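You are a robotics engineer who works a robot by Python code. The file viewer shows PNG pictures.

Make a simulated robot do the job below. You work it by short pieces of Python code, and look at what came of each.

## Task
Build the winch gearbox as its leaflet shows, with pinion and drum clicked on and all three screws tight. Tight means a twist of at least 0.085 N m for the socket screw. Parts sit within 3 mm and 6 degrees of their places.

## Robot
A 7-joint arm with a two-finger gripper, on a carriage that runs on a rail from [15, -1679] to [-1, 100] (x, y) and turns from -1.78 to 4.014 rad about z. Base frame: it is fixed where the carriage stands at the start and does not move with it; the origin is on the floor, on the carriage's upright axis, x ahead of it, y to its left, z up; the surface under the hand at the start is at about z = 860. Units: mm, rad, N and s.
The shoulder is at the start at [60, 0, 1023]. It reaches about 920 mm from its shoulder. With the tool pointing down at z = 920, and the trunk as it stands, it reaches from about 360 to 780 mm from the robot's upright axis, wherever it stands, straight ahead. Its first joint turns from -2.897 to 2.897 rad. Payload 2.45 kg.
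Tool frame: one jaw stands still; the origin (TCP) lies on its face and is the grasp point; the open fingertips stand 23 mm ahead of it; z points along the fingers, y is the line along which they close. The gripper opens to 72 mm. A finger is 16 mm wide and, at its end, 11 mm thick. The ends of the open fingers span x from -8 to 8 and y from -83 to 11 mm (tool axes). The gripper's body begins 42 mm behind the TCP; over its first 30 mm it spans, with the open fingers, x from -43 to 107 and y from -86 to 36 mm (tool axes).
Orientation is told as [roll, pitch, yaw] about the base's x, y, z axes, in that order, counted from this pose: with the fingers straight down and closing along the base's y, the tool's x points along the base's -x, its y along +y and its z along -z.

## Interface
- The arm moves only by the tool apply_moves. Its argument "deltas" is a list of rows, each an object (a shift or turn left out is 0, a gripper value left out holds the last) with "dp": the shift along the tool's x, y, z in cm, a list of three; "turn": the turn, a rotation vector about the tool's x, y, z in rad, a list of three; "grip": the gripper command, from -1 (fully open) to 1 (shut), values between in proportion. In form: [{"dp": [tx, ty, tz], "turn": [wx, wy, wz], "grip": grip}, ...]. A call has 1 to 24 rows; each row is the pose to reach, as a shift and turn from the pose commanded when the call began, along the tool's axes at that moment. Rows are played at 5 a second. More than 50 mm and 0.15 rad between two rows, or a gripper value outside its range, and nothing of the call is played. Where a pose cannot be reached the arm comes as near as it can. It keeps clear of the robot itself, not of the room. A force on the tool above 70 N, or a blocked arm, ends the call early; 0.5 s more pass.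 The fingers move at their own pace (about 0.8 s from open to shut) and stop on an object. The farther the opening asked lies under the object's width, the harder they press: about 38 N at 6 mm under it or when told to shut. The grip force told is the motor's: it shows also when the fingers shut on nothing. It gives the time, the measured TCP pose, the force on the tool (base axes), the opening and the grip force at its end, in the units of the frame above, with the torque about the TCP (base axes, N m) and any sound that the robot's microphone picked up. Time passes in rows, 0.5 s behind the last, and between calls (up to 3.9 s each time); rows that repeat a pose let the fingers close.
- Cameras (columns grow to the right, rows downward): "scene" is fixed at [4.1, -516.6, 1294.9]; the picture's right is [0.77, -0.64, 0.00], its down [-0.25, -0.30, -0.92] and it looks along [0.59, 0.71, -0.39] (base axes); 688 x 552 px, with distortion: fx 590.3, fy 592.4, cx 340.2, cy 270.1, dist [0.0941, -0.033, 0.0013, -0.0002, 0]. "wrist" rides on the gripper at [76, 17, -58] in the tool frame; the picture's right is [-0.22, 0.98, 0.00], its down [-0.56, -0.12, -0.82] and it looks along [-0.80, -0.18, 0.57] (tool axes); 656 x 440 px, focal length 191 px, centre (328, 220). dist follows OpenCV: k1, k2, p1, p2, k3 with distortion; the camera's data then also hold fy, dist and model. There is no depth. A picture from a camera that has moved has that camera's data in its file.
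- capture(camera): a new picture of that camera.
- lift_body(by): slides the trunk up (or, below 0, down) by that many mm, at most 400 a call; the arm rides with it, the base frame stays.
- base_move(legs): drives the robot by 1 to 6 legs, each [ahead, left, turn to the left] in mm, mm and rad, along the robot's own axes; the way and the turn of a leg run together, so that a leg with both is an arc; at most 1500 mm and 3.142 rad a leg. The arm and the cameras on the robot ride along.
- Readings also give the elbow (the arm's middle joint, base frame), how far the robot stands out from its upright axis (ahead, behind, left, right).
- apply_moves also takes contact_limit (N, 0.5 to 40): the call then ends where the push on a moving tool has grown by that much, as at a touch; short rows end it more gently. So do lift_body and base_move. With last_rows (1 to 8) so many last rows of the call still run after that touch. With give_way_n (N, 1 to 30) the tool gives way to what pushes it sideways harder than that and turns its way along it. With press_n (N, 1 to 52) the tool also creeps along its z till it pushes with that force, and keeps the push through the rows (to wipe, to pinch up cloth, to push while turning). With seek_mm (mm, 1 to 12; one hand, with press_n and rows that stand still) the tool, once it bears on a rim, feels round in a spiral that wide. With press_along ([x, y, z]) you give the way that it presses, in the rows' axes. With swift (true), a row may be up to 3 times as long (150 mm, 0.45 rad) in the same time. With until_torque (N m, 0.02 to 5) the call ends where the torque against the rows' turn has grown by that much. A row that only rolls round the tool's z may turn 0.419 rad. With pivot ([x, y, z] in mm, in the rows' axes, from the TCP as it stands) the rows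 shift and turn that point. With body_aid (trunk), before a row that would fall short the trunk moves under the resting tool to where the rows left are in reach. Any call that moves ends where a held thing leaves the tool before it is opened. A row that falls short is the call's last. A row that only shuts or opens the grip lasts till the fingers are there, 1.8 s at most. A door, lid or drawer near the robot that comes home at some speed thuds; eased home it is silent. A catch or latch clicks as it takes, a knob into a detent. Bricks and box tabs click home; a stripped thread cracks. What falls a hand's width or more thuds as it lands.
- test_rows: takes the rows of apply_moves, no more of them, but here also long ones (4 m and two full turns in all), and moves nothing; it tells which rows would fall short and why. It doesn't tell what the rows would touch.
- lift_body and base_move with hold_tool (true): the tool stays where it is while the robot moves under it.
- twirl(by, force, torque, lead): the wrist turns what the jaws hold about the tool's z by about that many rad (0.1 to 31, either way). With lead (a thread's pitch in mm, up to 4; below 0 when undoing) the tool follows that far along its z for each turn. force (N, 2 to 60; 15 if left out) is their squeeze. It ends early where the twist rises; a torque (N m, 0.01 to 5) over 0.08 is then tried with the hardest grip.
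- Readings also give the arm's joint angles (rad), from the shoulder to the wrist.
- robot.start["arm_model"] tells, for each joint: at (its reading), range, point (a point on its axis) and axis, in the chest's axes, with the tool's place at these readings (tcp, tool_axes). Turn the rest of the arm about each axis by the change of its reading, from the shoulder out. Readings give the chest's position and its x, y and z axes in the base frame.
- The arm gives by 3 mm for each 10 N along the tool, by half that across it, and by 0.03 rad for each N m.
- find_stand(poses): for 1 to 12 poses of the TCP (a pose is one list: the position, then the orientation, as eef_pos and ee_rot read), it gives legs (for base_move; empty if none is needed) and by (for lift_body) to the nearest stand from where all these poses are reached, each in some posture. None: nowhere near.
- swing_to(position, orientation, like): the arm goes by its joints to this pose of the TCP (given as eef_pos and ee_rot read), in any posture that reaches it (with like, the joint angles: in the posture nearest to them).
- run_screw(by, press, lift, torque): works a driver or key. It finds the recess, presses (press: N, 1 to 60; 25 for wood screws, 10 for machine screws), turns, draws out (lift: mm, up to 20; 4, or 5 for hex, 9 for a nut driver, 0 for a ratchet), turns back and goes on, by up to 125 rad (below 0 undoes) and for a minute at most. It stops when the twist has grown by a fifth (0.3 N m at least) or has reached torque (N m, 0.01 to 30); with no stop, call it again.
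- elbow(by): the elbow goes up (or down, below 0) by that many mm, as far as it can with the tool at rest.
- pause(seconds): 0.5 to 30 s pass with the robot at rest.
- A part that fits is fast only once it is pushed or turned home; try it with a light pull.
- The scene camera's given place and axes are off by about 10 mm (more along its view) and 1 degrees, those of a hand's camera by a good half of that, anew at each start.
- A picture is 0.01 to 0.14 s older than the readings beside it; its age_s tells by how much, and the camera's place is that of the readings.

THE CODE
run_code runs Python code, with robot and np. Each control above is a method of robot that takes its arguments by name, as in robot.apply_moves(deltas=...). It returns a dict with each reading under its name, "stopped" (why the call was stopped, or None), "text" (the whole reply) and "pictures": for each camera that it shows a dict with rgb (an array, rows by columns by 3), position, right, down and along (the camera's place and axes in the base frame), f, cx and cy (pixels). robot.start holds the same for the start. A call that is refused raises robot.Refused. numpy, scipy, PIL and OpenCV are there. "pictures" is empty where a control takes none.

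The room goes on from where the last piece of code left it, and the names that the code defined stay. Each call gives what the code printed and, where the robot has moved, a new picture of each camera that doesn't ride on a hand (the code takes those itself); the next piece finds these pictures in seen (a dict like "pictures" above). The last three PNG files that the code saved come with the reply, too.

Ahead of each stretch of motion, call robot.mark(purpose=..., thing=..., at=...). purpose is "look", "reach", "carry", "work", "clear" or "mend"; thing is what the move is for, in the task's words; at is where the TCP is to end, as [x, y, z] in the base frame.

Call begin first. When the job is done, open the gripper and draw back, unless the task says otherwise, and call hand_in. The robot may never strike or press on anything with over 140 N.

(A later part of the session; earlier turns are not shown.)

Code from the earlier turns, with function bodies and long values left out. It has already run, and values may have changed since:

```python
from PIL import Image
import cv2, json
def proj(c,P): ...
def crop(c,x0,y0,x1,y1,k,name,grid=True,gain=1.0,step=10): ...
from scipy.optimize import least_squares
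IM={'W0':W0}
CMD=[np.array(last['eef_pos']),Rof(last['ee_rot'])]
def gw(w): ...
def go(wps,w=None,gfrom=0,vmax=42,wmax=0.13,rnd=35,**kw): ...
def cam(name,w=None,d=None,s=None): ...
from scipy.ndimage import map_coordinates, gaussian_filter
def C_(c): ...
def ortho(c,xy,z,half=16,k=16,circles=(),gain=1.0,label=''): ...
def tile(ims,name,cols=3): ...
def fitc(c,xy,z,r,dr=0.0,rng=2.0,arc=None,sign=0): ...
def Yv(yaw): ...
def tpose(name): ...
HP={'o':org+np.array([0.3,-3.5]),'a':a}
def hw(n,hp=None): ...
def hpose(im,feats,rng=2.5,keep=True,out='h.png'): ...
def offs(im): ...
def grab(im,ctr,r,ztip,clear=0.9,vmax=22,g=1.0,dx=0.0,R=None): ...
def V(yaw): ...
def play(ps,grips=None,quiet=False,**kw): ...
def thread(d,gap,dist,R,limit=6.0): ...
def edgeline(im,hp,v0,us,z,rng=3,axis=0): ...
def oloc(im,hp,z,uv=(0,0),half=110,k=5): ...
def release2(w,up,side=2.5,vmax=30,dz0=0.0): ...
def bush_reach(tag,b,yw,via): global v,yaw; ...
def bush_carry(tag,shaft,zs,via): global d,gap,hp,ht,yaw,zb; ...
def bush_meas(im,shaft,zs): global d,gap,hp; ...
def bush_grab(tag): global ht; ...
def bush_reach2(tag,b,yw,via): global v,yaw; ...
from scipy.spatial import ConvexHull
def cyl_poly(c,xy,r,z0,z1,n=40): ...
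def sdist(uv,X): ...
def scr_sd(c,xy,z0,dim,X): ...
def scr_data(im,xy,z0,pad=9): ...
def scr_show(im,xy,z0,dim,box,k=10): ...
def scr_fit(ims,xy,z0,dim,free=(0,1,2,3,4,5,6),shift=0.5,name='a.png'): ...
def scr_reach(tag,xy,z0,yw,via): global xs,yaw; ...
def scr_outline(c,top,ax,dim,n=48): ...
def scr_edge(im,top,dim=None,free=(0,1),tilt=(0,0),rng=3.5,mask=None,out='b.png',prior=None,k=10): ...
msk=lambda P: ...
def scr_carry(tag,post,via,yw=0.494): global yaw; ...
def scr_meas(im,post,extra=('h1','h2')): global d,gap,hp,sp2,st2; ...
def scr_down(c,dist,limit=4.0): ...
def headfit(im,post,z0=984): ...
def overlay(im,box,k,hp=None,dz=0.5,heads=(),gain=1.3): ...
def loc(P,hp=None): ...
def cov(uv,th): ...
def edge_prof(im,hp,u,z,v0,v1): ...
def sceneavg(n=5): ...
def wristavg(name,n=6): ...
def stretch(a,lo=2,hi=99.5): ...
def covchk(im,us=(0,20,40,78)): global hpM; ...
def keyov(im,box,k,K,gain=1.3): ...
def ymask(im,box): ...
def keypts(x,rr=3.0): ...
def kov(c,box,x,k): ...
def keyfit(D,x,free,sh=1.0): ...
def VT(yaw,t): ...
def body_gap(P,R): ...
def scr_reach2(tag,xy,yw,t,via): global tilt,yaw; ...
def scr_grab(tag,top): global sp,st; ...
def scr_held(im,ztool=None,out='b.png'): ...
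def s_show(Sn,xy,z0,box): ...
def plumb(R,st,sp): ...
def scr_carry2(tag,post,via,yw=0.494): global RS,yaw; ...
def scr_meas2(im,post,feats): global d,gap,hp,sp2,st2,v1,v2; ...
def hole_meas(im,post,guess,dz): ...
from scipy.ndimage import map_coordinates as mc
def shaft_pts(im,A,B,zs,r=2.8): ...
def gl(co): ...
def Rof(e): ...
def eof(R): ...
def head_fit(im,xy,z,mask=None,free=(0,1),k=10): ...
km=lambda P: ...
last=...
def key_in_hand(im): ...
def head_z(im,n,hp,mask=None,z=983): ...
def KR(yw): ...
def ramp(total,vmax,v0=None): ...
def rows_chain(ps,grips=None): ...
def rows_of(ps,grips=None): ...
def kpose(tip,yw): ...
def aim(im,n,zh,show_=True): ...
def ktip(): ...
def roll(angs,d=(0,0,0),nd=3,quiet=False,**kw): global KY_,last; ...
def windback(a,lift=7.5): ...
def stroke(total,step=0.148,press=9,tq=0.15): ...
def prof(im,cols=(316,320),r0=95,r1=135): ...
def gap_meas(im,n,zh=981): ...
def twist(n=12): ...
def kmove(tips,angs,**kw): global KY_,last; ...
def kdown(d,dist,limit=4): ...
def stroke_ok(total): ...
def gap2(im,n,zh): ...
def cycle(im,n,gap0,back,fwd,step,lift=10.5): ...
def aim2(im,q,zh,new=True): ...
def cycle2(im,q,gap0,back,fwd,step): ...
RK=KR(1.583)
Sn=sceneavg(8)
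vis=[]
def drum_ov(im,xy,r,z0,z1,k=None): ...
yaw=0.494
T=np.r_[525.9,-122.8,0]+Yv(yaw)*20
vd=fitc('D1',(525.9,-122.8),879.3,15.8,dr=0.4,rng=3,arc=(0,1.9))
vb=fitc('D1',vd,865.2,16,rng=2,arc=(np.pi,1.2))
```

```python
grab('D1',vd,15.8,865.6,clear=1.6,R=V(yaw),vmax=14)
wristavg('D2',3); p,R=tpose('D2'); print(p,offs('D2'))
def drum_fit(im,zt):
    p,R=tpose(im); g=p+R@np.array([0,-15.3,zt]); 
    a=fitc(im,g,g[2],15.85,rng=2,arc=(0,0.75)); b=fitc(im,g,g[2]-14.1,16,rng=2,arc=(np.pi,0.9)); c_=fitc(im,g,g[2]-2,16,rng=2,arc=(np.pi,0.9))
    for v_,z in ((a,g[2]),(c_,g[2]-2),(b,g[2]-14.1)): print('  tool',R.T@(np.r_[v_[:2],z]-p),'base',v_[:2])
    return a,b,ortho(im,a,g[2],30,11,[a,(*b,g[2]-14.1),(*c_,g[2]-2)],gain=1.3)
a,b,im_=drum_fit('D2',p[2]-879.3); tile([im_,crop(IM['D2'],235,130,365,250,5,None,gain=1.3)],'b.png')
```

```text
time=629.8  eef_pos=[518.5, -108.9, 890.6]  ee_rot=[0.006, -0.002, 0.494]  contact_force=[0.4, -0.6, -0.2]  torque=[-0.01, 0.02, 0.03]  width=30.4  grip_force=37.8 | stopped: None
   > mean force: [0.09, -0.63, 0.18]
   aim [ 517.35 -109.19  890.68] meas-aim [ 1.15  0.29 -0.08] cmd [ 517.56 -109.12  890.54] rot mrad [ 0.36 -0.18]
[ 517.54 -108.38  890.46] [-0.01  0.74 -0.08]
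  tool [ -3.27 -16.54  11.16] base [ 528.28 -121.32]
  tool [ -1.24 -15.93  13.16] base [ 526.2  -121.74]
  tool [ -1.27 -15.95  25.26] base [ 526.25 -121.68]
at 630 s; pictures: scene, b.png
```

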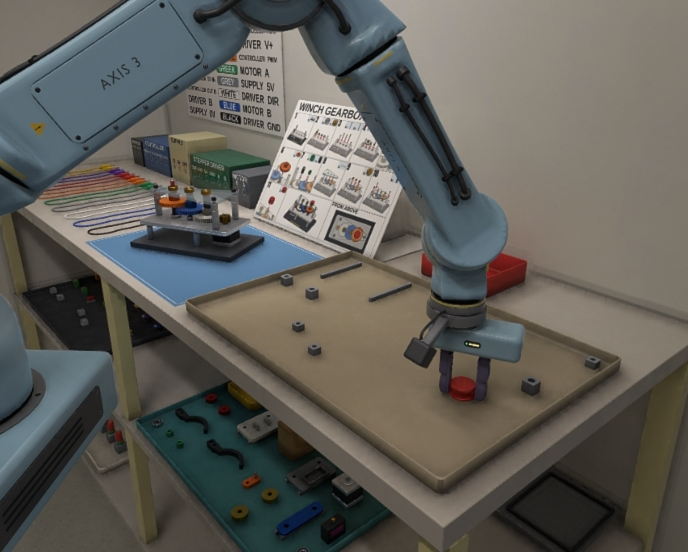

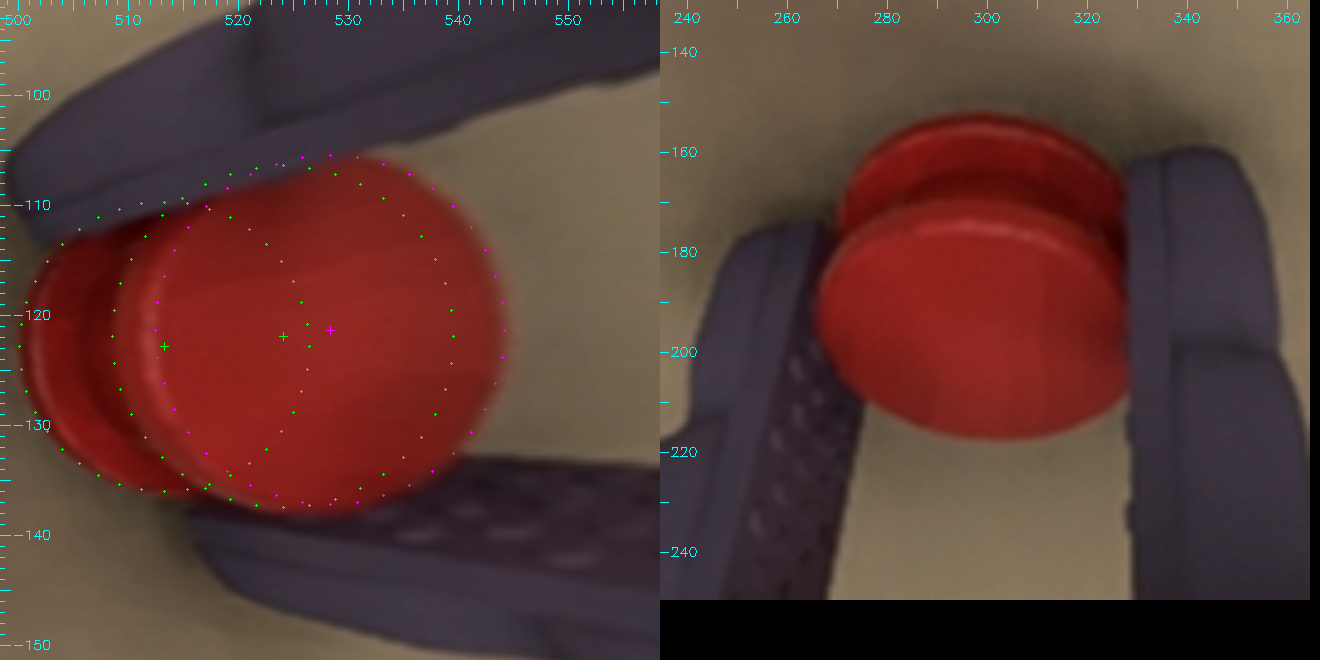

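```python
def drum_pose(im,top,free=(0,1,2,3,4),dim=(15.95,14.2),rng=3.5,usefing=True,k=7):
    c=C_(im); rgb=c['rgb'].astype(float)/255; lin=rgb**2.2
    img=gaussian_filter(lin[...,1]+lin[...,2],0.4)*400   # dark on the red drum
    x=np.r_[top,0,0,dim].astype(float); fr=list(free); t=np.linspace(0,2*np.pi,120,endpoint=False)
    def parts(q):
        ax=np.array([q[3]/20,q[4]/20,-1]); ax/=np.linalg.norm(ax); e1=np.cross(ax,[0,1,0]); e1/=np.linalg.norm(e1); U=np.cos(t)[:,None]*e1+np.sin(t)[:,None]*np.cross(ax,e1); r,H=q[5:]
        return proj(c,np.r_[q[:3]+(r-.3)*U,q[:3]+r*U+ax*.3,q[:3]+r*U+ax*2]),proj(c,np.r_[q[:3]+r*U+ax*(H-2),q[:3]+r*U+ax*(H-.3),q[:3]+(r-.3)*U+ax*H]),ax
    ds=np.arange(-rng,rng+.01,0.1)
    for it in range(6):
        A,B,ax=parts(x); E=[];W=[]
        for j,(P,Q) in enumerate(((A,B),(B,A))):
            h=ConvexHull(P); v_=P[h.vertices]; v2=np.r_[v_,v_[:1]]; s=np.r_[0,np.cumsum(np.linalg.norm(np.diff(v2,axis=0),axis=1))]; ss=np.linspace(0,s[-1],120,endpoint=False)
            f=lambda q:np.c_[np.interp(q%s[-1],s,v2[:,0]),np.interp(q%s[-1],s,v2[:,1])]
            p_=f(ss); tg=f(ss+.7)-f(ss-.7); tg/=np.linalg.norm(tg,axis=1)[:,None]; N=np.c_[tg[:,1],-tg[:,0]]; kk=sdist(Q,p_)>2
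            o_=np.stack([mc(rgb[...,m],(p_+N*3.2)[:,::-1].T,order=1) for m in range(3)],1)
            fing=(o_.max(1)<0.36)&(o_[:,2]>o_[:,1]*1.02); 
            if usefing: kk&=~fing
            p_,N=p_[kk],N[kk]; Qs=p_[:,None]+ds[None,:,None]*N[:,None]; g=lambda e:mc(img,[(Qs+e*N[:,None])[...,1],(Qs+e*N[:,None])[...,0]],order=3)
            G=g(.5)-g(-.5); G[:,np.abs(ds)>(rng if it<2 else 1.5)]=-1e9; E.append(p_+ds[G.argmax(1)][:,None]*N)
        def res(y):
            q=x.copy(); q[fr]=y; A,B,_=parts(q); return np.r_[sdist(A,E[0]),sdist(B,E[1]),q[3:5]*0.3]
        s_=least_squares(res,x[fr],loss='soft_l1',f_scale=0.3,diff_step=1e-6); x[fr]=s_.x
    A,B,ax=parts(x); b=np.r_[np.r_[A,B].min(0)-10,np.r_[A,B].max(0)+10].astype(int); a=crop(c,*b,k,None,gain=1.4,grid=False)
    for P in (A,B): h=ConvexHull(P); cv2.polylines(a,[((P[h.vertices]-b[:2]+.5)*k).astype(np.int32)],True,(0,255,255),1)
    for p_ in np.concatenate(E): cv2.circle(a,tuple(((p_-b[:2]+.5)*k).astype(int)),1,(0,255,0),-1)
    bot=x[:3]+ax*x[6]; print('drum top',x[:3],'bottom',bot,'dim',x[5:],'rms %.2f'%np.sqrt(np.mean(s_.fun**2))); return x,bot,a
x_,bot,a=drum_pose('D1',(525.3,-122.3,879.3),free=(0,1,5,6)); DD=tuple(x_[5:])
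x_,bot,b=drum_pose('D2',(524.6,-122,881.5),dim=DD); p,R=tpose('D2'); dt_,db_=R.T@(x_[:3]-p),R.T@(bot-p); print('tool',dt_,db_)
Sn2=sceneavg(8); tile([a,b,drum_ov(Sn,(525.8,-122.8),16,865,879.4),drum_ov(Sn2,(525.8,-122.8),16,865,879.4)],'b.png',2)
```

```text
drum top [ 525.81 -122.32  879.3 ] bottom [ 525.81 -122.32  863.61] dim [15.99 15.69] rms 0.13
drum top [ 525.11 -121.81  881.79] bottom [ 525.12 -121.64  866.1 ] dim [15.99 15.69] rms 0.20
tool [ -0.25 -15.45   8.6 ] [ -0.3  -15.38  24.29]
at 630 s; pictures: b.png
```

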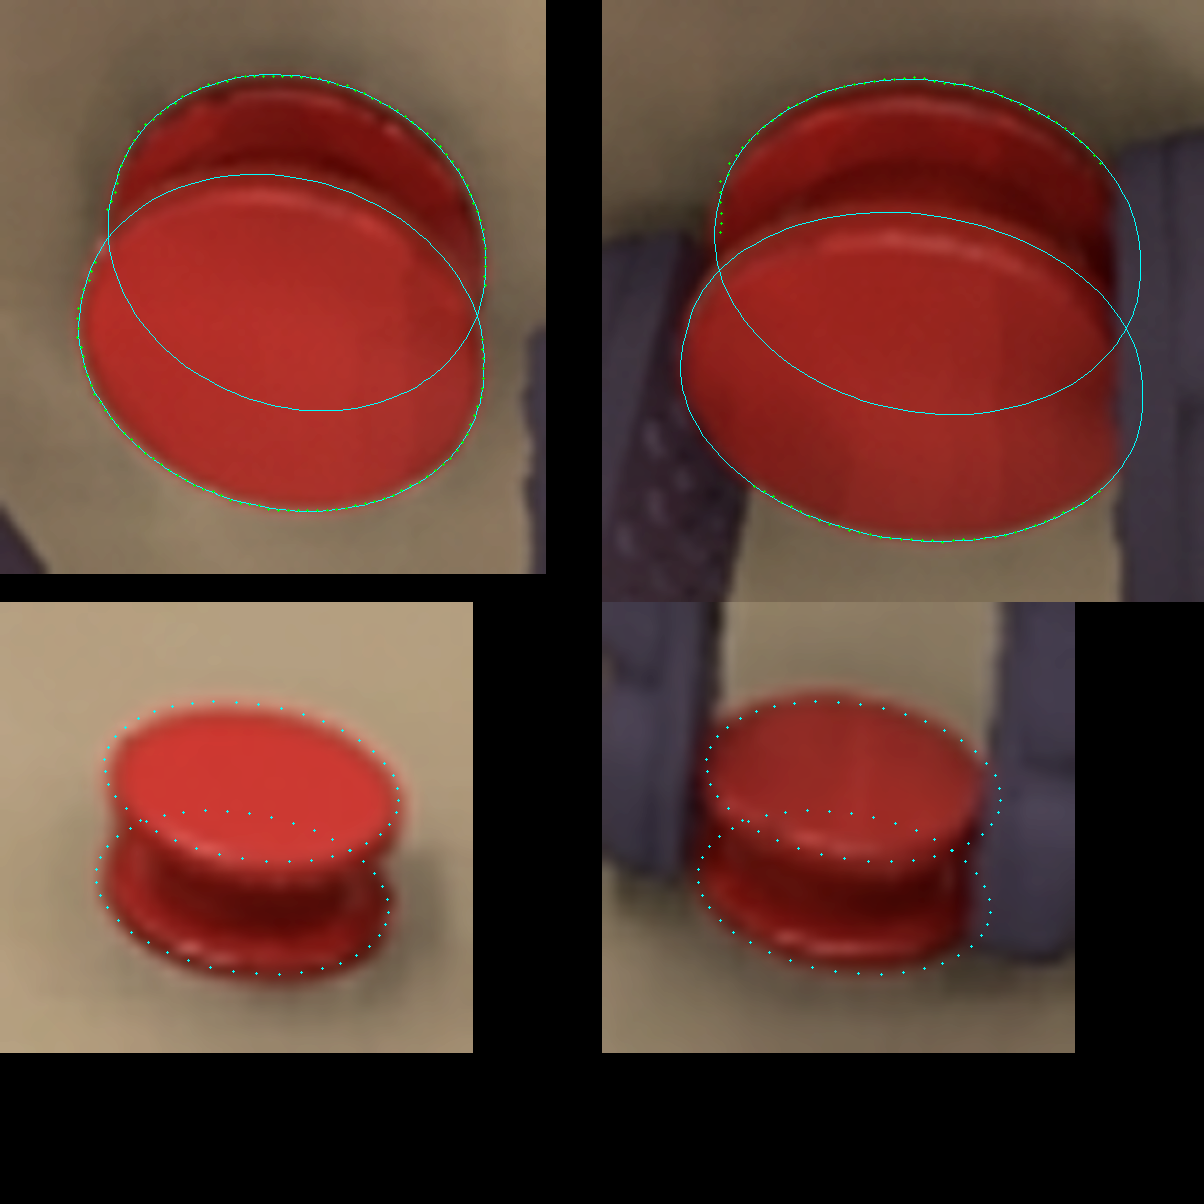

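```python
db_=np.array([-0.3,-15.2,24.3]); dt_=np.array([-0.3,-15.2,8.6])
HP.update({'o':np.array([533.4,606.4]),'a':2.055})
t=np.r_[hw('h3'),995.5+31]-V(yaw)@db_
robot.mark(purpose='carry',thing='drum',at=[t[0],t[1],1007])
p=CMD[0].copy()
go([(p+[0,6,55],V(yaw)),([510,470,1056],V(yaw)),(t+[0,0,8],V(yaw)),(t,V(yaw))],vmax=46,rnd=22)
wristavg('D3',4); crop(IM['D3'],0,0,656,440,2,'a.png',step=20); crop(IM['D3'],220,70,400,230,6,'c.png',gain=1.2)
```

```text
time=634.3  eef_pos=[506.0, 654.2, 1052.6]  ee_rot=[0.0, -0.002, 0.493]  contact_force=[-0.5, 0.1, -0.1]  torque=[0.0, -0.02, 0.03]  width=30.4  grip_force=38.1 | stopped: None
   aim [ 507.31  655.04 1050.8 ] meas-aim [-1.31 -0.84  1.8 ] cmd [ 507.07  654.9  1051.16] rot mrad [ 0.24 -0.29]
at 634 s; pictures: scene, a.png, c.png
```

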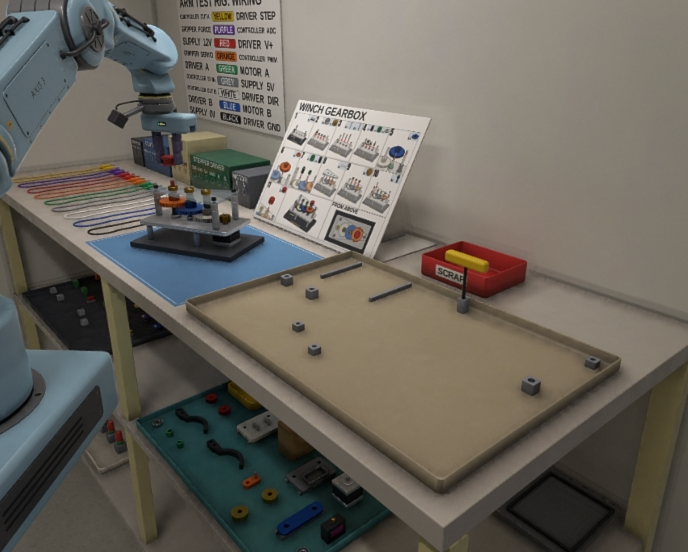

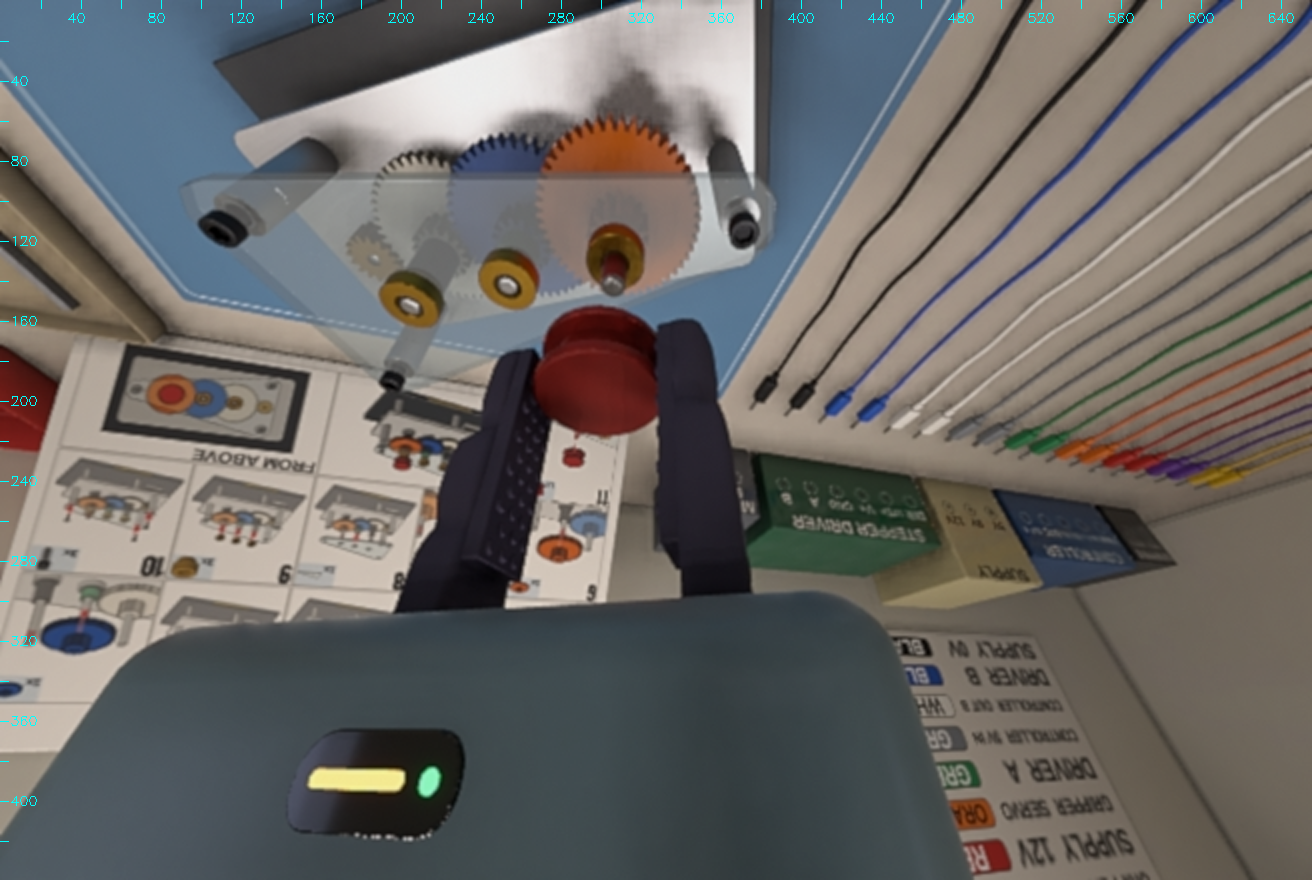

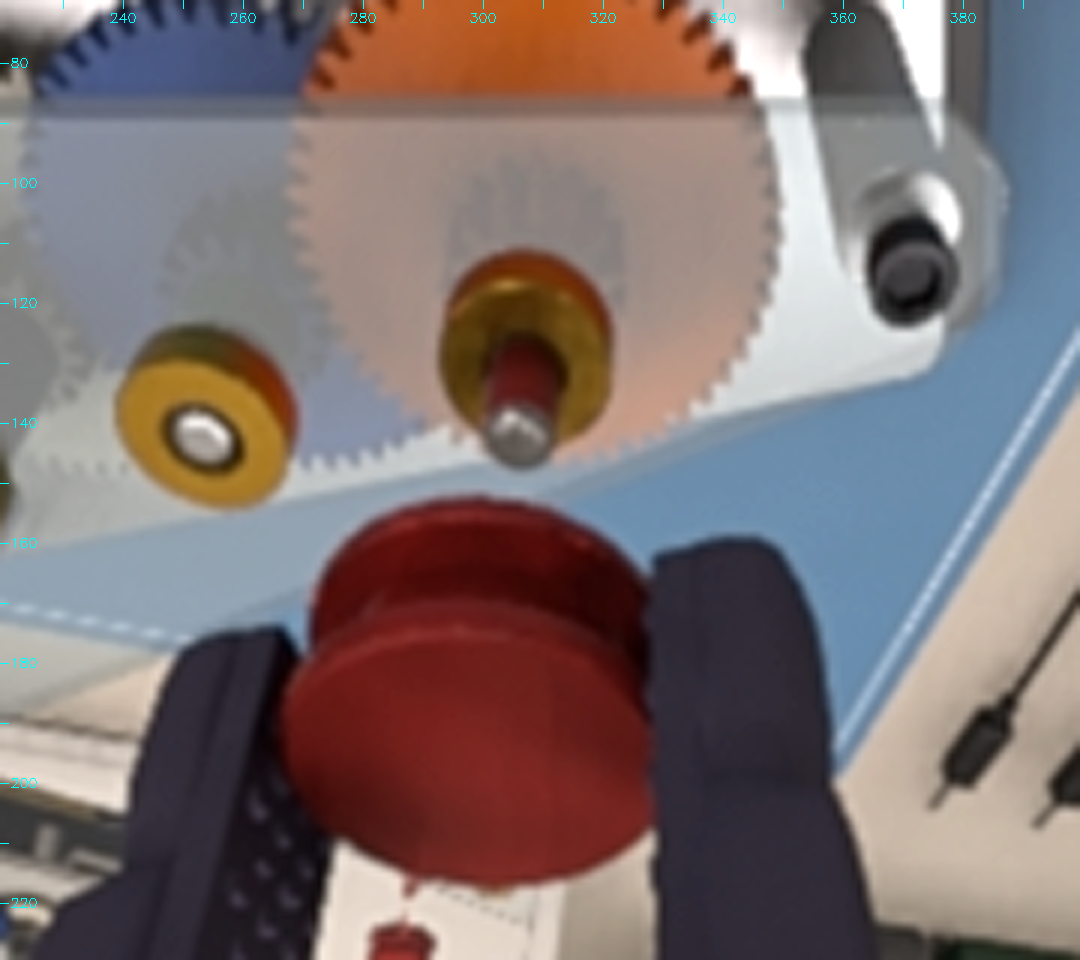

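```python
FT=[('h1',981.3,9.8,{'arc':(0,1.9)}),('h2',981.3,9.8,{'arc':(0,1.9)}),('post1',979.6,4.8,{'arc':(0,1.9)}),('post2',979.6,4.8,{'arc':(0,1.9)})]
hpA=hpose('D3',FT+[('h3',981.3,9.8,{'arc':(1.3,0.7)})][:0],keep=False,rng=2.5,out='h.png'); dz=hpA['dz']
vb=fitc('D3',hw('h3',hpA),981.3+dz,9.8,rng=1.5); vt=fitc('D3',hw('h3',hpA),994.9+dz,4.0,rng=2,arc=(0,1.7)); print('bush',vb,'tip',vt,'model',hw('h3',hpA))
x_,bot,b=drum_pose('D3',tpose('D3')[0]+tpose('D3')[1]@dt_,dim=DD,rng=2.5); p,R=tpose('D3'); print('tool',R.T@(x_[:3]-p),R.T@(bot-p),'offs',offs('D3'),'drum by model',p+R@db_)
tile([ortho('D3',vt,994.9+dz,16,18,[vt,(*vb,981.3+dz)],gain=1.3),b],'b.png')
```

```text
housing [532.88 605.9 ] a 2.0549 dz -0.08 change [-0.52 -0.5 ] -0.0001 res [ 0.1   0.39  0.02  0.19  0.04 -0.22 -0.16 -0.36]
bush [513.92 641.19   9.8 ] tip [513.86 641.24   4.  ] model [514.26 641.3 ]
drum top [ 513.78  640.95 1042.96] bottom [ 514.14  640.74 1027.27] dim [15.99 15.69] rms 0.29
tool [ -0.39 -15.28   8.79] [ -0.59 -15.64  24.47] offs [-0.9  -0.69  0.58] drum by model [ 513.68  640.99 1027.44]
at 634 s; pictures: h.png, b.png
```

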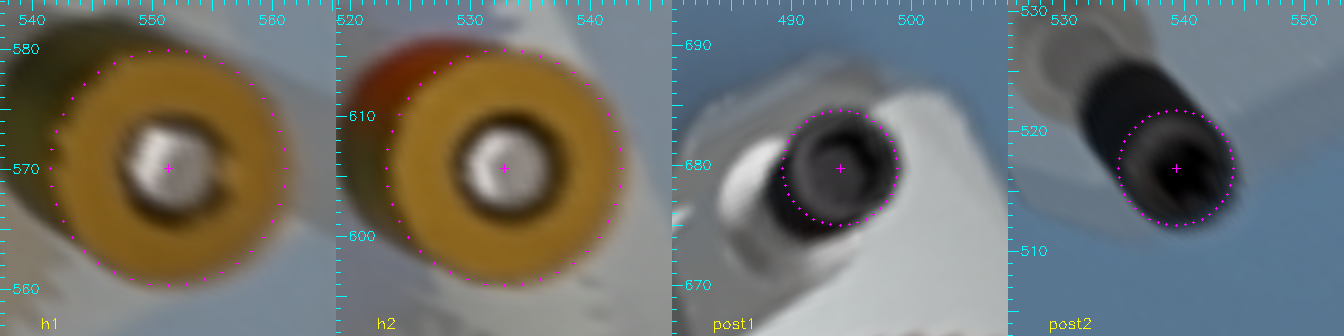

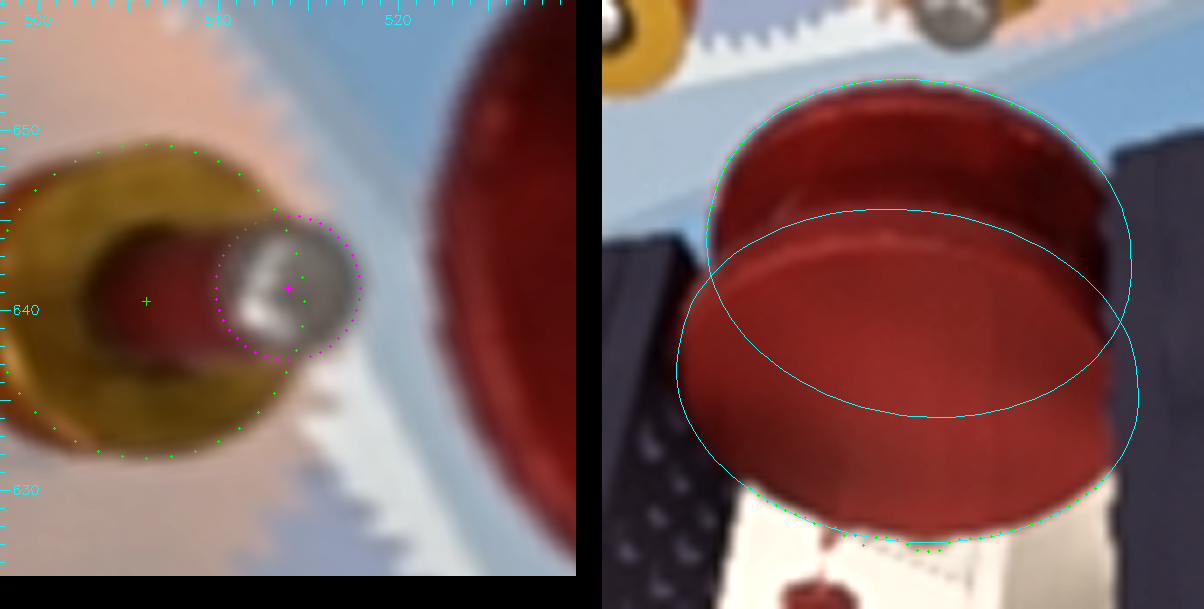

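```python
p=CMD[0].copy(); go([(p+[-0.2,0.15,-29.0],V(yaw))],vmax=11)
wristavg('D4',4); hpB=hpose('D4',FT,keep=False,rng=2.5,out='h.png'); p,R=tpose('D4')
sh=hw('h3',hpB)+[-0.4,-0.08]; db=p+R@np.array([-0.4,-15.35,24.35]); print('shaft',sh,'drum',db,'d',sh-db[:2],'gap',db[2]-995.5-hpB['dz'],'offs',offs('D4'))
crop(IM['D4'],220,100,400,240,6,'c.png',gain=1.2)
```

```text
time=635.8  eef_pos=[506.9, 654.2, 1021.2]  ee_rot=[0.0, -0.002, 0.493]  contact_force=[-0.4, 0.2, -0.6]  torque=[0.01, -0.03, 0.06]  width=30.4  grip_force=37.8 | stopped: None
   aim [ 506.87  655.05 1022.16] meas-aim [ 0.03 -0.85 -0.96] cmd [ 506.88  654.95 1022.02] rot mrad [-0.12 -0.13]
housing [533.9  605.84] a 2.0542 dz 0.10 change [ 0.5  -0.56] -0.0008 res [-0.    0.4   0.23  0.17 -0.04 -0.23 -0.19 -0.34]
shaft [514.9  641.17] drum [514.5  641.52 997.25] d [ 0.41 -0.34] gap 1.6470690267260355 offs [-0.05 -0.14 -0.41]
at 636 s; pictures: scene, h.png, c.png
```

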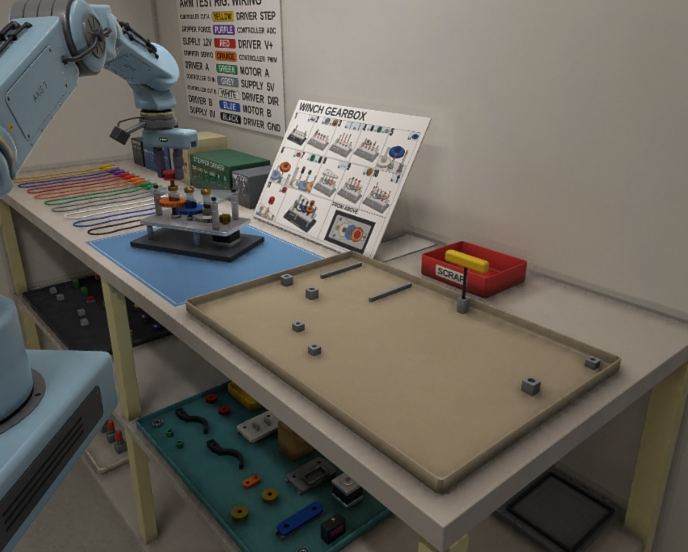

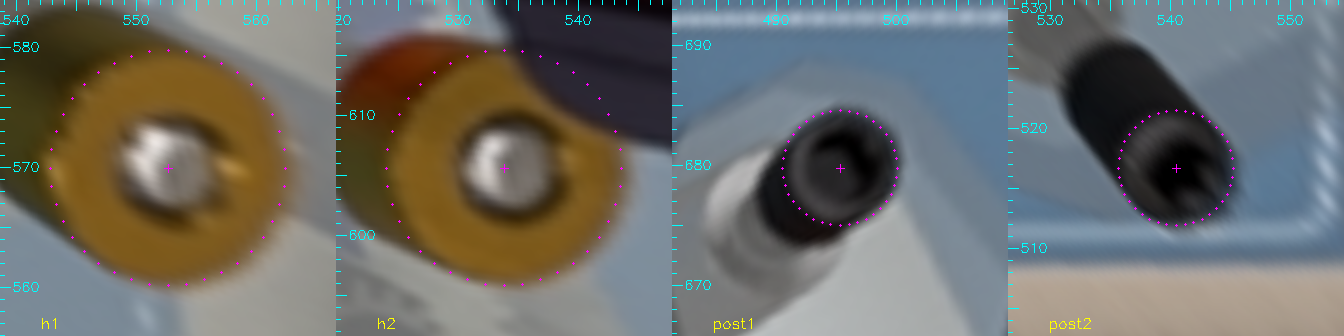

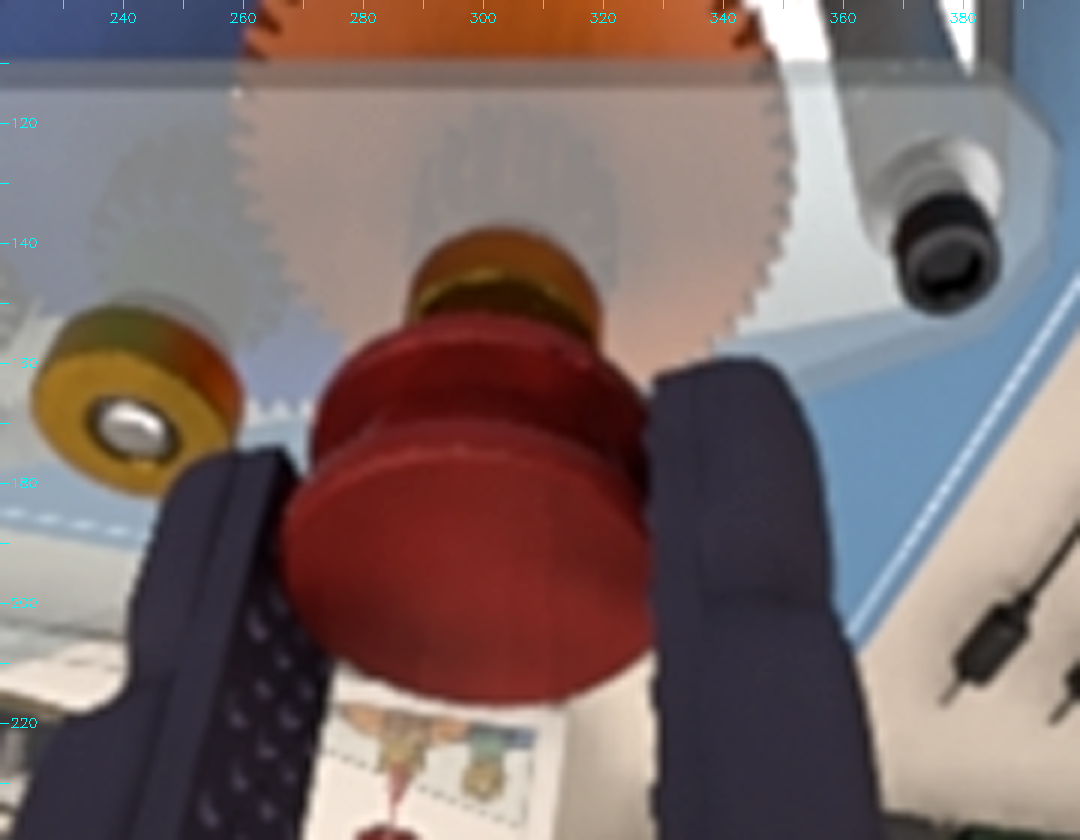

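```python
p=CMD[0].copy(); play([(p+[0.25,-0.25,-z],V(yaw)) for z in (0.6,2.2,4,6,8,10,12,14,15.5,16.5)],contact_limit=5)
DB=np.array([-0.4,-15.35,24.35]); print('drum bottom',np.array(last['eef_pos'])+Rof(last['ee_rot'])@DB); print(last['text'])
wristavg('D5',3); crop(IM['D5'],220,100,400,240,6,'c.png',gain=1.2)
```

```text
time=638.2  eef_pos=[507.8, 654.4, 1008.1]  ee_rot=[0.002, -0.002, 0.493]  contact_force=[-0.5, -0.3, -0.5]  torque=[0.03, 0.0, 0.03]  width=30.4  grip_force=37.7 | stopped: stopped in row 10: the force on the tool changed by as much as was asked; the commanded pose now lies on the row's line, as far along as the tool got
   > heard: snap
   aim [ 507.13  654.7  1008.12] meas-aim [ 0.67 -0.3  -0.02] cmd [ 507.32  654.63 1008.12] rot mrad [ 0.08 -0.13]
drum bottom [515.44 641.13 983.72]
time: 638.2
eef_pos: [507.8, 654.4, 1008.1]
ee_rot: [0.002, -0.002, 0.493]
contact_force: [-0.5, -0.3, -0.5]
torque: [0.03, 0.0, 0.03]
width: 30.4
grip_force: 37.7
joint angles: [-0.059, 1.073, -0.091, 0.833, -0.339, 1.466, -0.124]
elbow: [288.1, 422.3, 1258.6]
joints allow a turn about the tool's z of: [4.189, -3.142]
trunk travel left (down, up): [-583.0, 7.0]
robot x, y, heading: [-0.5, 96.1, 0.807]
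stands out: [812.0, 1507.0, 236.0, 1476.0]
chest position: [-0.8, 97.4, 1100.2]
chest axes: [[0.6927, 0.7212, -0.0001], [-0.7212, 0.6927, 0.0], [0.0, 0.0, 1.0]]
heard: snap
stopped in row 10: the force on the tool changed by as much as was asked; the commanded pose now lies on the row's line, as far along as the tool got
at 638 s; pictures: scene, c.png
```

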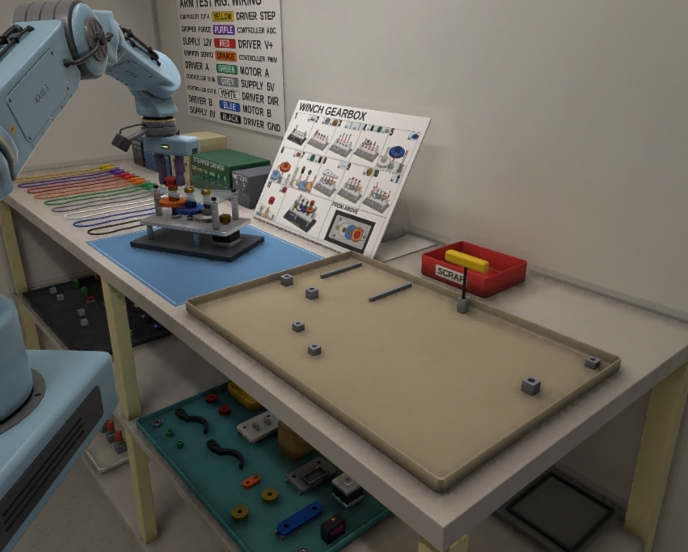

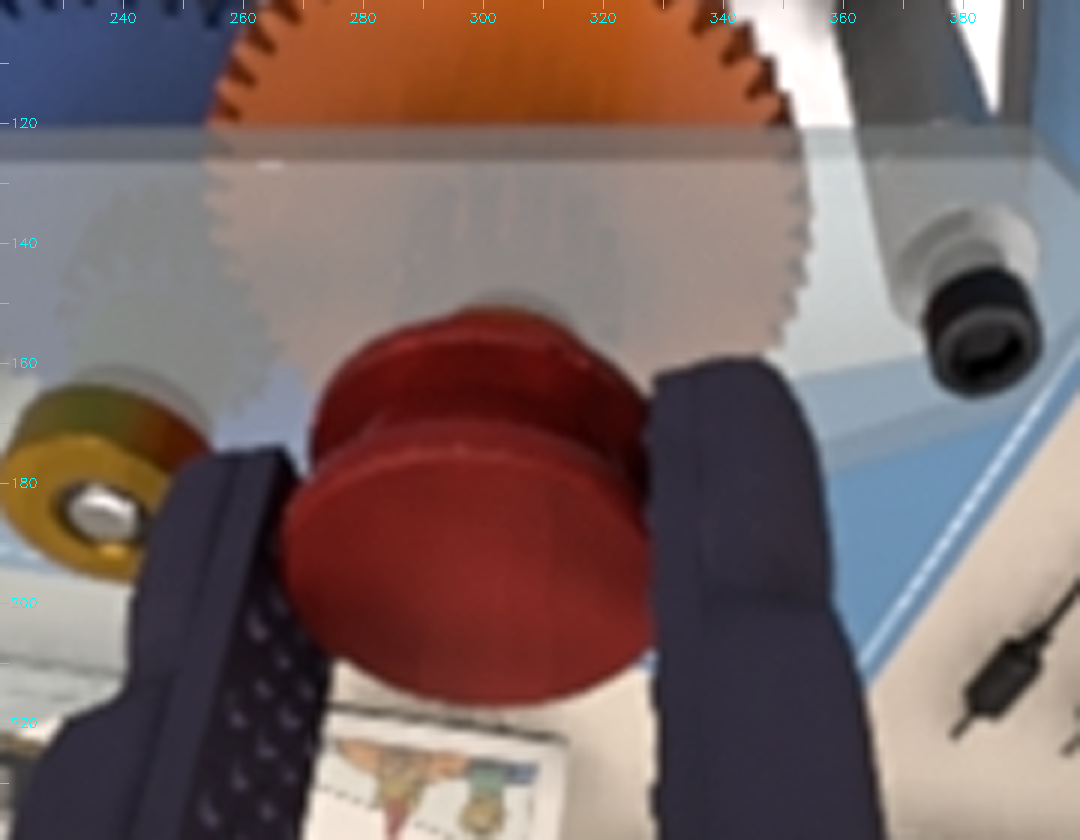

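```python
robot.mark(purpose='work',thing='drum',at=CMD[0].tolist())
p=CMD[0].copy(); dbz=lambda:(np.array(last['eef_pos'])+Rof(last['ee_rot'])@DB)[2]
play([(p+[0,0,-z],V(yaw)) for z in (1.5,3,4.2,4.2)]); print('pressed: bottom %.2f'%dbz())
wristavg('D6',3)
play([(p+[0,0,z],V(yaw)) for z in (-2,0,1,2,2.8)],contact_limit=19); print('pulled: bottom %.2f'%dbz())
wristavg('D7',3); Sn=sceneavg(8)
tile([crop(IM[n],235,60,365,230,4,None,gain=1.2) for n in ('D5','D6','D7')],'c.png'); crop(Sn,145,155,215,230,12,'b.png',gain=1.3)
```

```text
time=639.0  eef_pos=[507.5, 654.3, 1007.9]  ee_rot=[0.0, -0.006, 0.495]  contact_force=[-0.2, 0.8, 5.5]  torque=[-0.05, -0.07, 0.0]  width=30.4  grip_force=37.9 | stopped: None
   aim [ 507.32  654.63 1003.92] meas-aim [ 0.18 -0.33  3.98] cmd [ 507.32  654.62 1004.15] rot mrad [ 0.   -0.14]
pressed: bottom 983.55
time=640.4  eef_pos=[506.9, 654.2, 1012.2]  ee_rot=[0.002, -0.006, 0.497]  contact_force=[1.1, 1.6, -0.7]  torque=[0.13, -0.08, 0.01]  width=30.4  grip_force=37.6 | stopped: None
   aim [ 507.32  654.63 1010.92] meas-aim [-0.42 -0.43  1.28] cmd [ 507.27  654.6  1011.13] rot mrad [ 0.05 -0.24]
pulled: bottom 987.82
at 640 s; pictures: scene, c.png, b.png
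```

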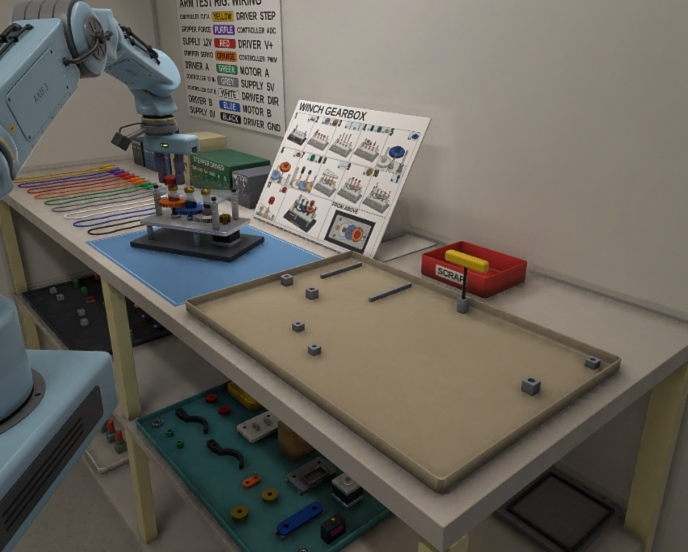

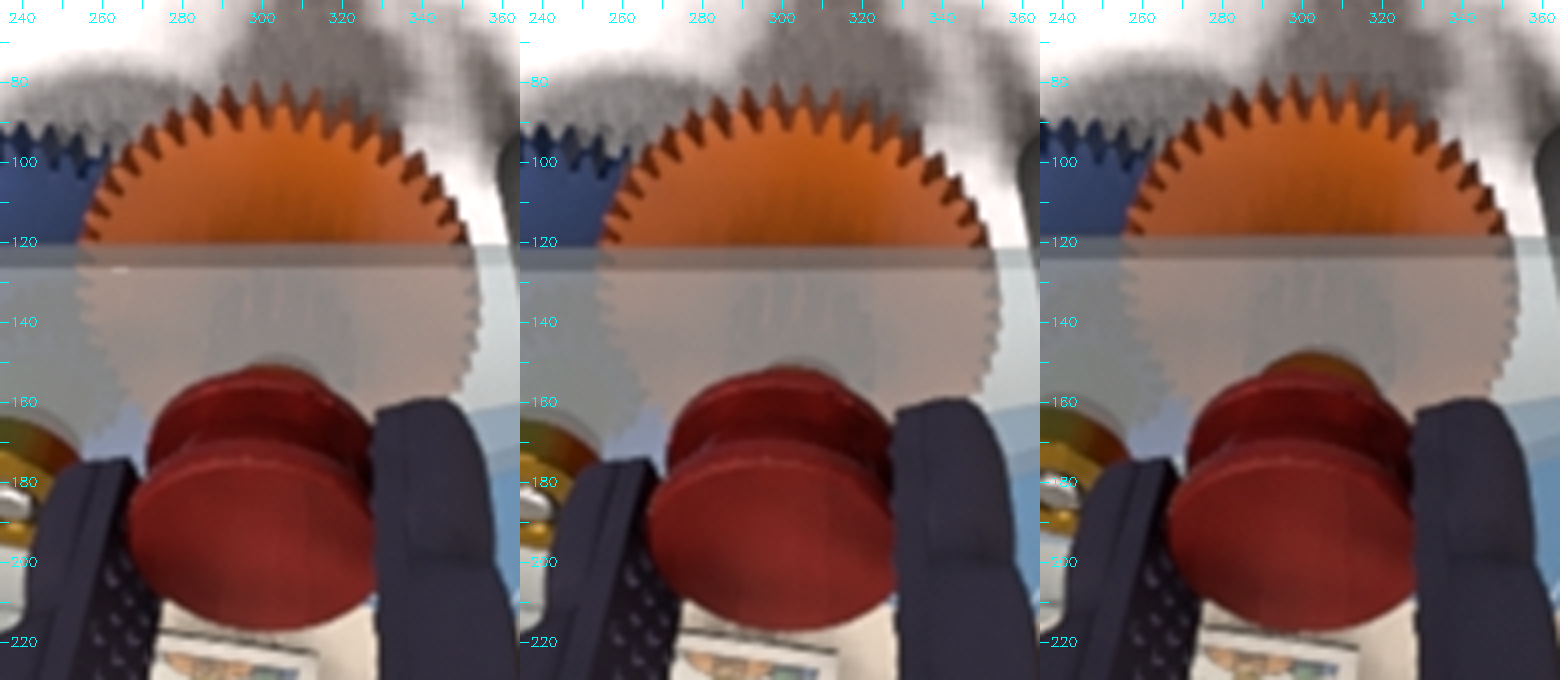

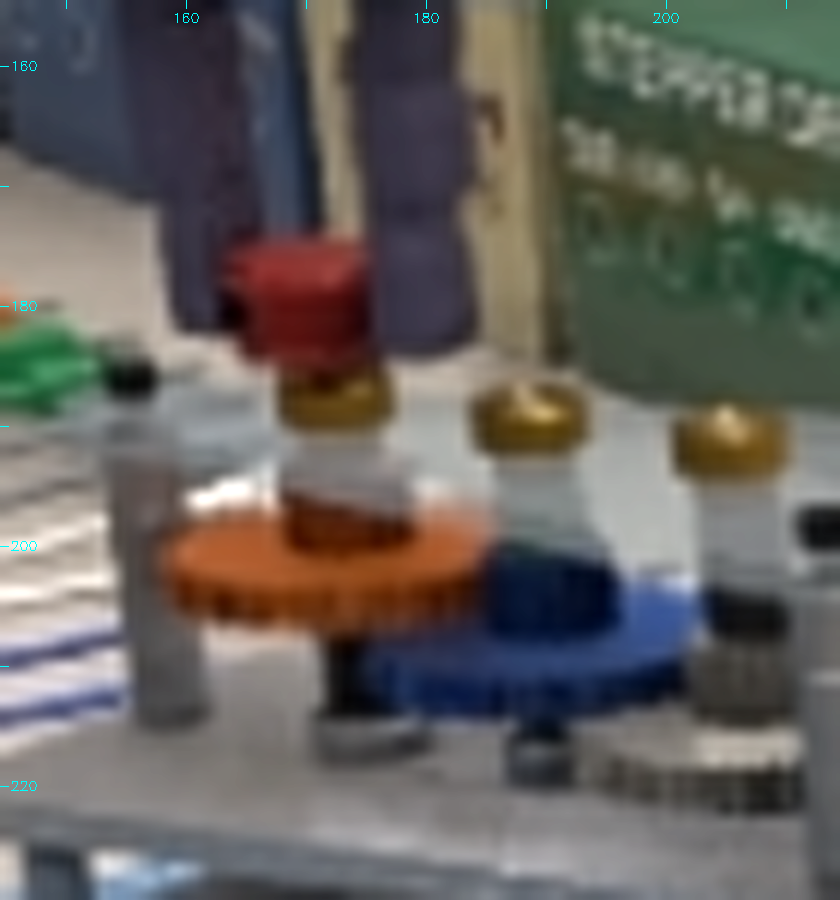

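```python
p=CMD[0].copy(); cx=np.array([0.25,0.3,0])
play([(p+cx+[0,0,-z],V(yaw)) for z in (1.2,2.8,4.4,5.6)],contact_limit=9); print('bottom %.2f'%dbz())
play([(CMD[0].copy(),CMD[1].copy())]*6,press_n=15); print('bottom %.2f'%dbz()); print(last['text'])
wristavg('D8',3); tile([crop(IM[n],235,60,365,230,4,None,gain=1.2) for n in ('D6','D8')],'c.png')
```

```text
time=641.4  eef_pos=[507.1, 654.0, 1008.5]  ee_rot=[0.0, -0.004, 0.495]  contact_force=[-0.3, 0.3, 3.7]  torque=[-0.03, -0.04, 0.01]  width=30.4  grip_force=38.0 | stopped: None
   aim [ 507.52  654.9  1005.53] meas-aim [-0.42 -0.9   2.97] cmd [ 507.5   654.86 1005.76] rot mrad [ 0.   -0.12]
bottom 984.15
time=642.8  eef_pos=[506.6, 654.1, 1008.4]  ee_rot=[-0.003, -0.006, 0.495]  contact_force=[-0.4, 1.2, 14.6]  torque=[-0.15, -0.12, -0.04]  width=30.4  grip_force=37.8 | stopped: None
   > mean force: [-0.34, 0.23, 12.61]
   aim [ 507.5   654.86 1005.76] meas-aim [-0.9  -0.76  2.64] cmd [ 507.5   654.86 1004.02] rot mrad [ 0.   -0.12]
bottom 984.10
time: 642.8
eef_pos: [506.6, 654.1, 1008.4]
ee_rot: [-0.003, -0.006, 0.495]
contact_force: [-0.4, 1.2, 14.6]
mean force: [-0.34, 0.23, 12.61]
torque: [-0.15, -0.12, -0.04]
width: 30.4
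grip_force: 37.8
joint angles: [-0.063, 1.073, -0.093, 0.836, -0.339, 1.457, -0.117]
elbow: [286.9, 422.4, 1262.1]
joints allow a turn about the tool's z of: [3.84, -3.142]
trunk travel left (down, up): [-583.0, 7.0]
robot x, y, heading: [-0.5, 96.1, 0.807]
stands out: [811.0, 1507.0, 236.0, 1476.0]
chest position: [-1.5, 97.4, 1099.5]
chest axes: [[0.6927, 0.7212, 0.0009], [-0.7212, 0.6927, 0.0], [-0.0007, -0.0007, 1.0]]
at 643 s; pictures: scene, c.png
```

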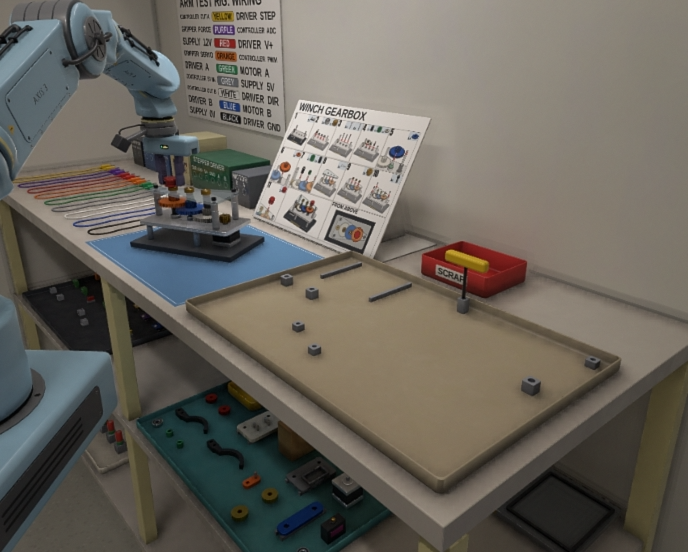

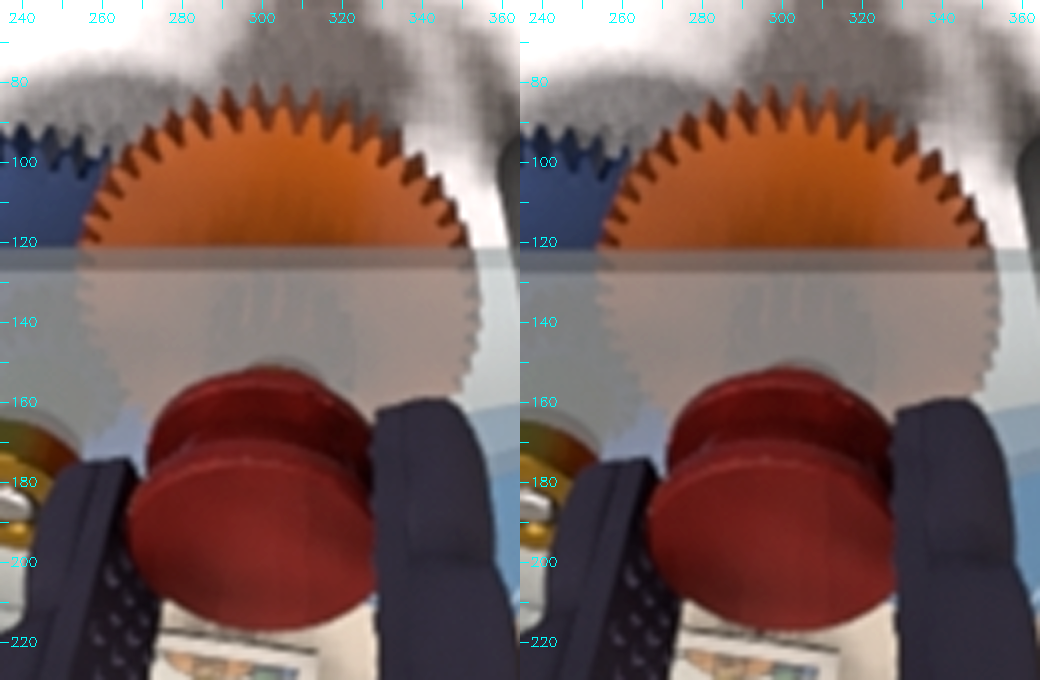

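```python
p=CMD[0].copy(); R=V(yaw); y_=R[:,1]
robot.mark(purpose='clear',thing='drum',at=(p+y_*3+[0,0,58]).tolist())
ps=[(p+[0,0,2],R),(p+[0,0,2.6],R),(p+[0,0,3],R),(p+y_*1.5+[0,0,4.5],R),(p+y_*3+[0,0,6],R),(p+y_*3+[0,0,16],R),(p+y_*3+[0,0,34],R),(p+y_*3+[0,0,50],R),(p+y_*3+[0,0,58],R)]
play(ps,[None]+[gw(40)]*8)
wristavg('E1',5); crop(IM['E1'],60,20,460,240,3,'a.png',step=20,gain=1.15)
Sn=sceneavg(10); Image.fromarray(overlay(Sn,(135,160,255,255),10,gain=1.3,heads=[(n,4.85,979.6) for n in('post1','post2','post3')]+[('h3',16,999.3),('h3',16,983.5)])).save('b.png')
p,R=tpose('E1'); hpE=hpose('E1',FT,keep=False,rng=2.5,out=None); x_,bot,b=drum_pose('E1',(*hw('h3',hpE),999.4+hpE['dz']),dim=DD,rng=2.5); print('h3',hw('h3',hpE))
```

```text
time=645.2  eef_pos=[505.7, 657.6, 1058.0]  ee_rot=[0.002, 0.004, 0.494]  contact_force=[-0.4, 0.2, 0.0]  torque=[-0.01, -0.03, -0.01]  width=39.6  grip_force=0.0 | stopped: None
   aim [ 506.07  657.5  1062.02] meas-aim [-0.37  0.1  -4.02] cmd [ 506.01  657.52 1059.19] rot mrad [0.12 0.27]
housing [533.39 606.93] a 2.0547 dz -1.06 change [-0.01  0.53] -0.0003 res [ 0.1   0.37 -0.03  0.06  0.02 -0.06 -0.1  -0.37]
drum top [515.17 641.91 998.07] bottom [514.97 641.9  982.38] dim [15.99 15.69] rms 0.12
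h3 [514.78 642.34]
at 645 s; pictures: scene, a.png, b.png
```

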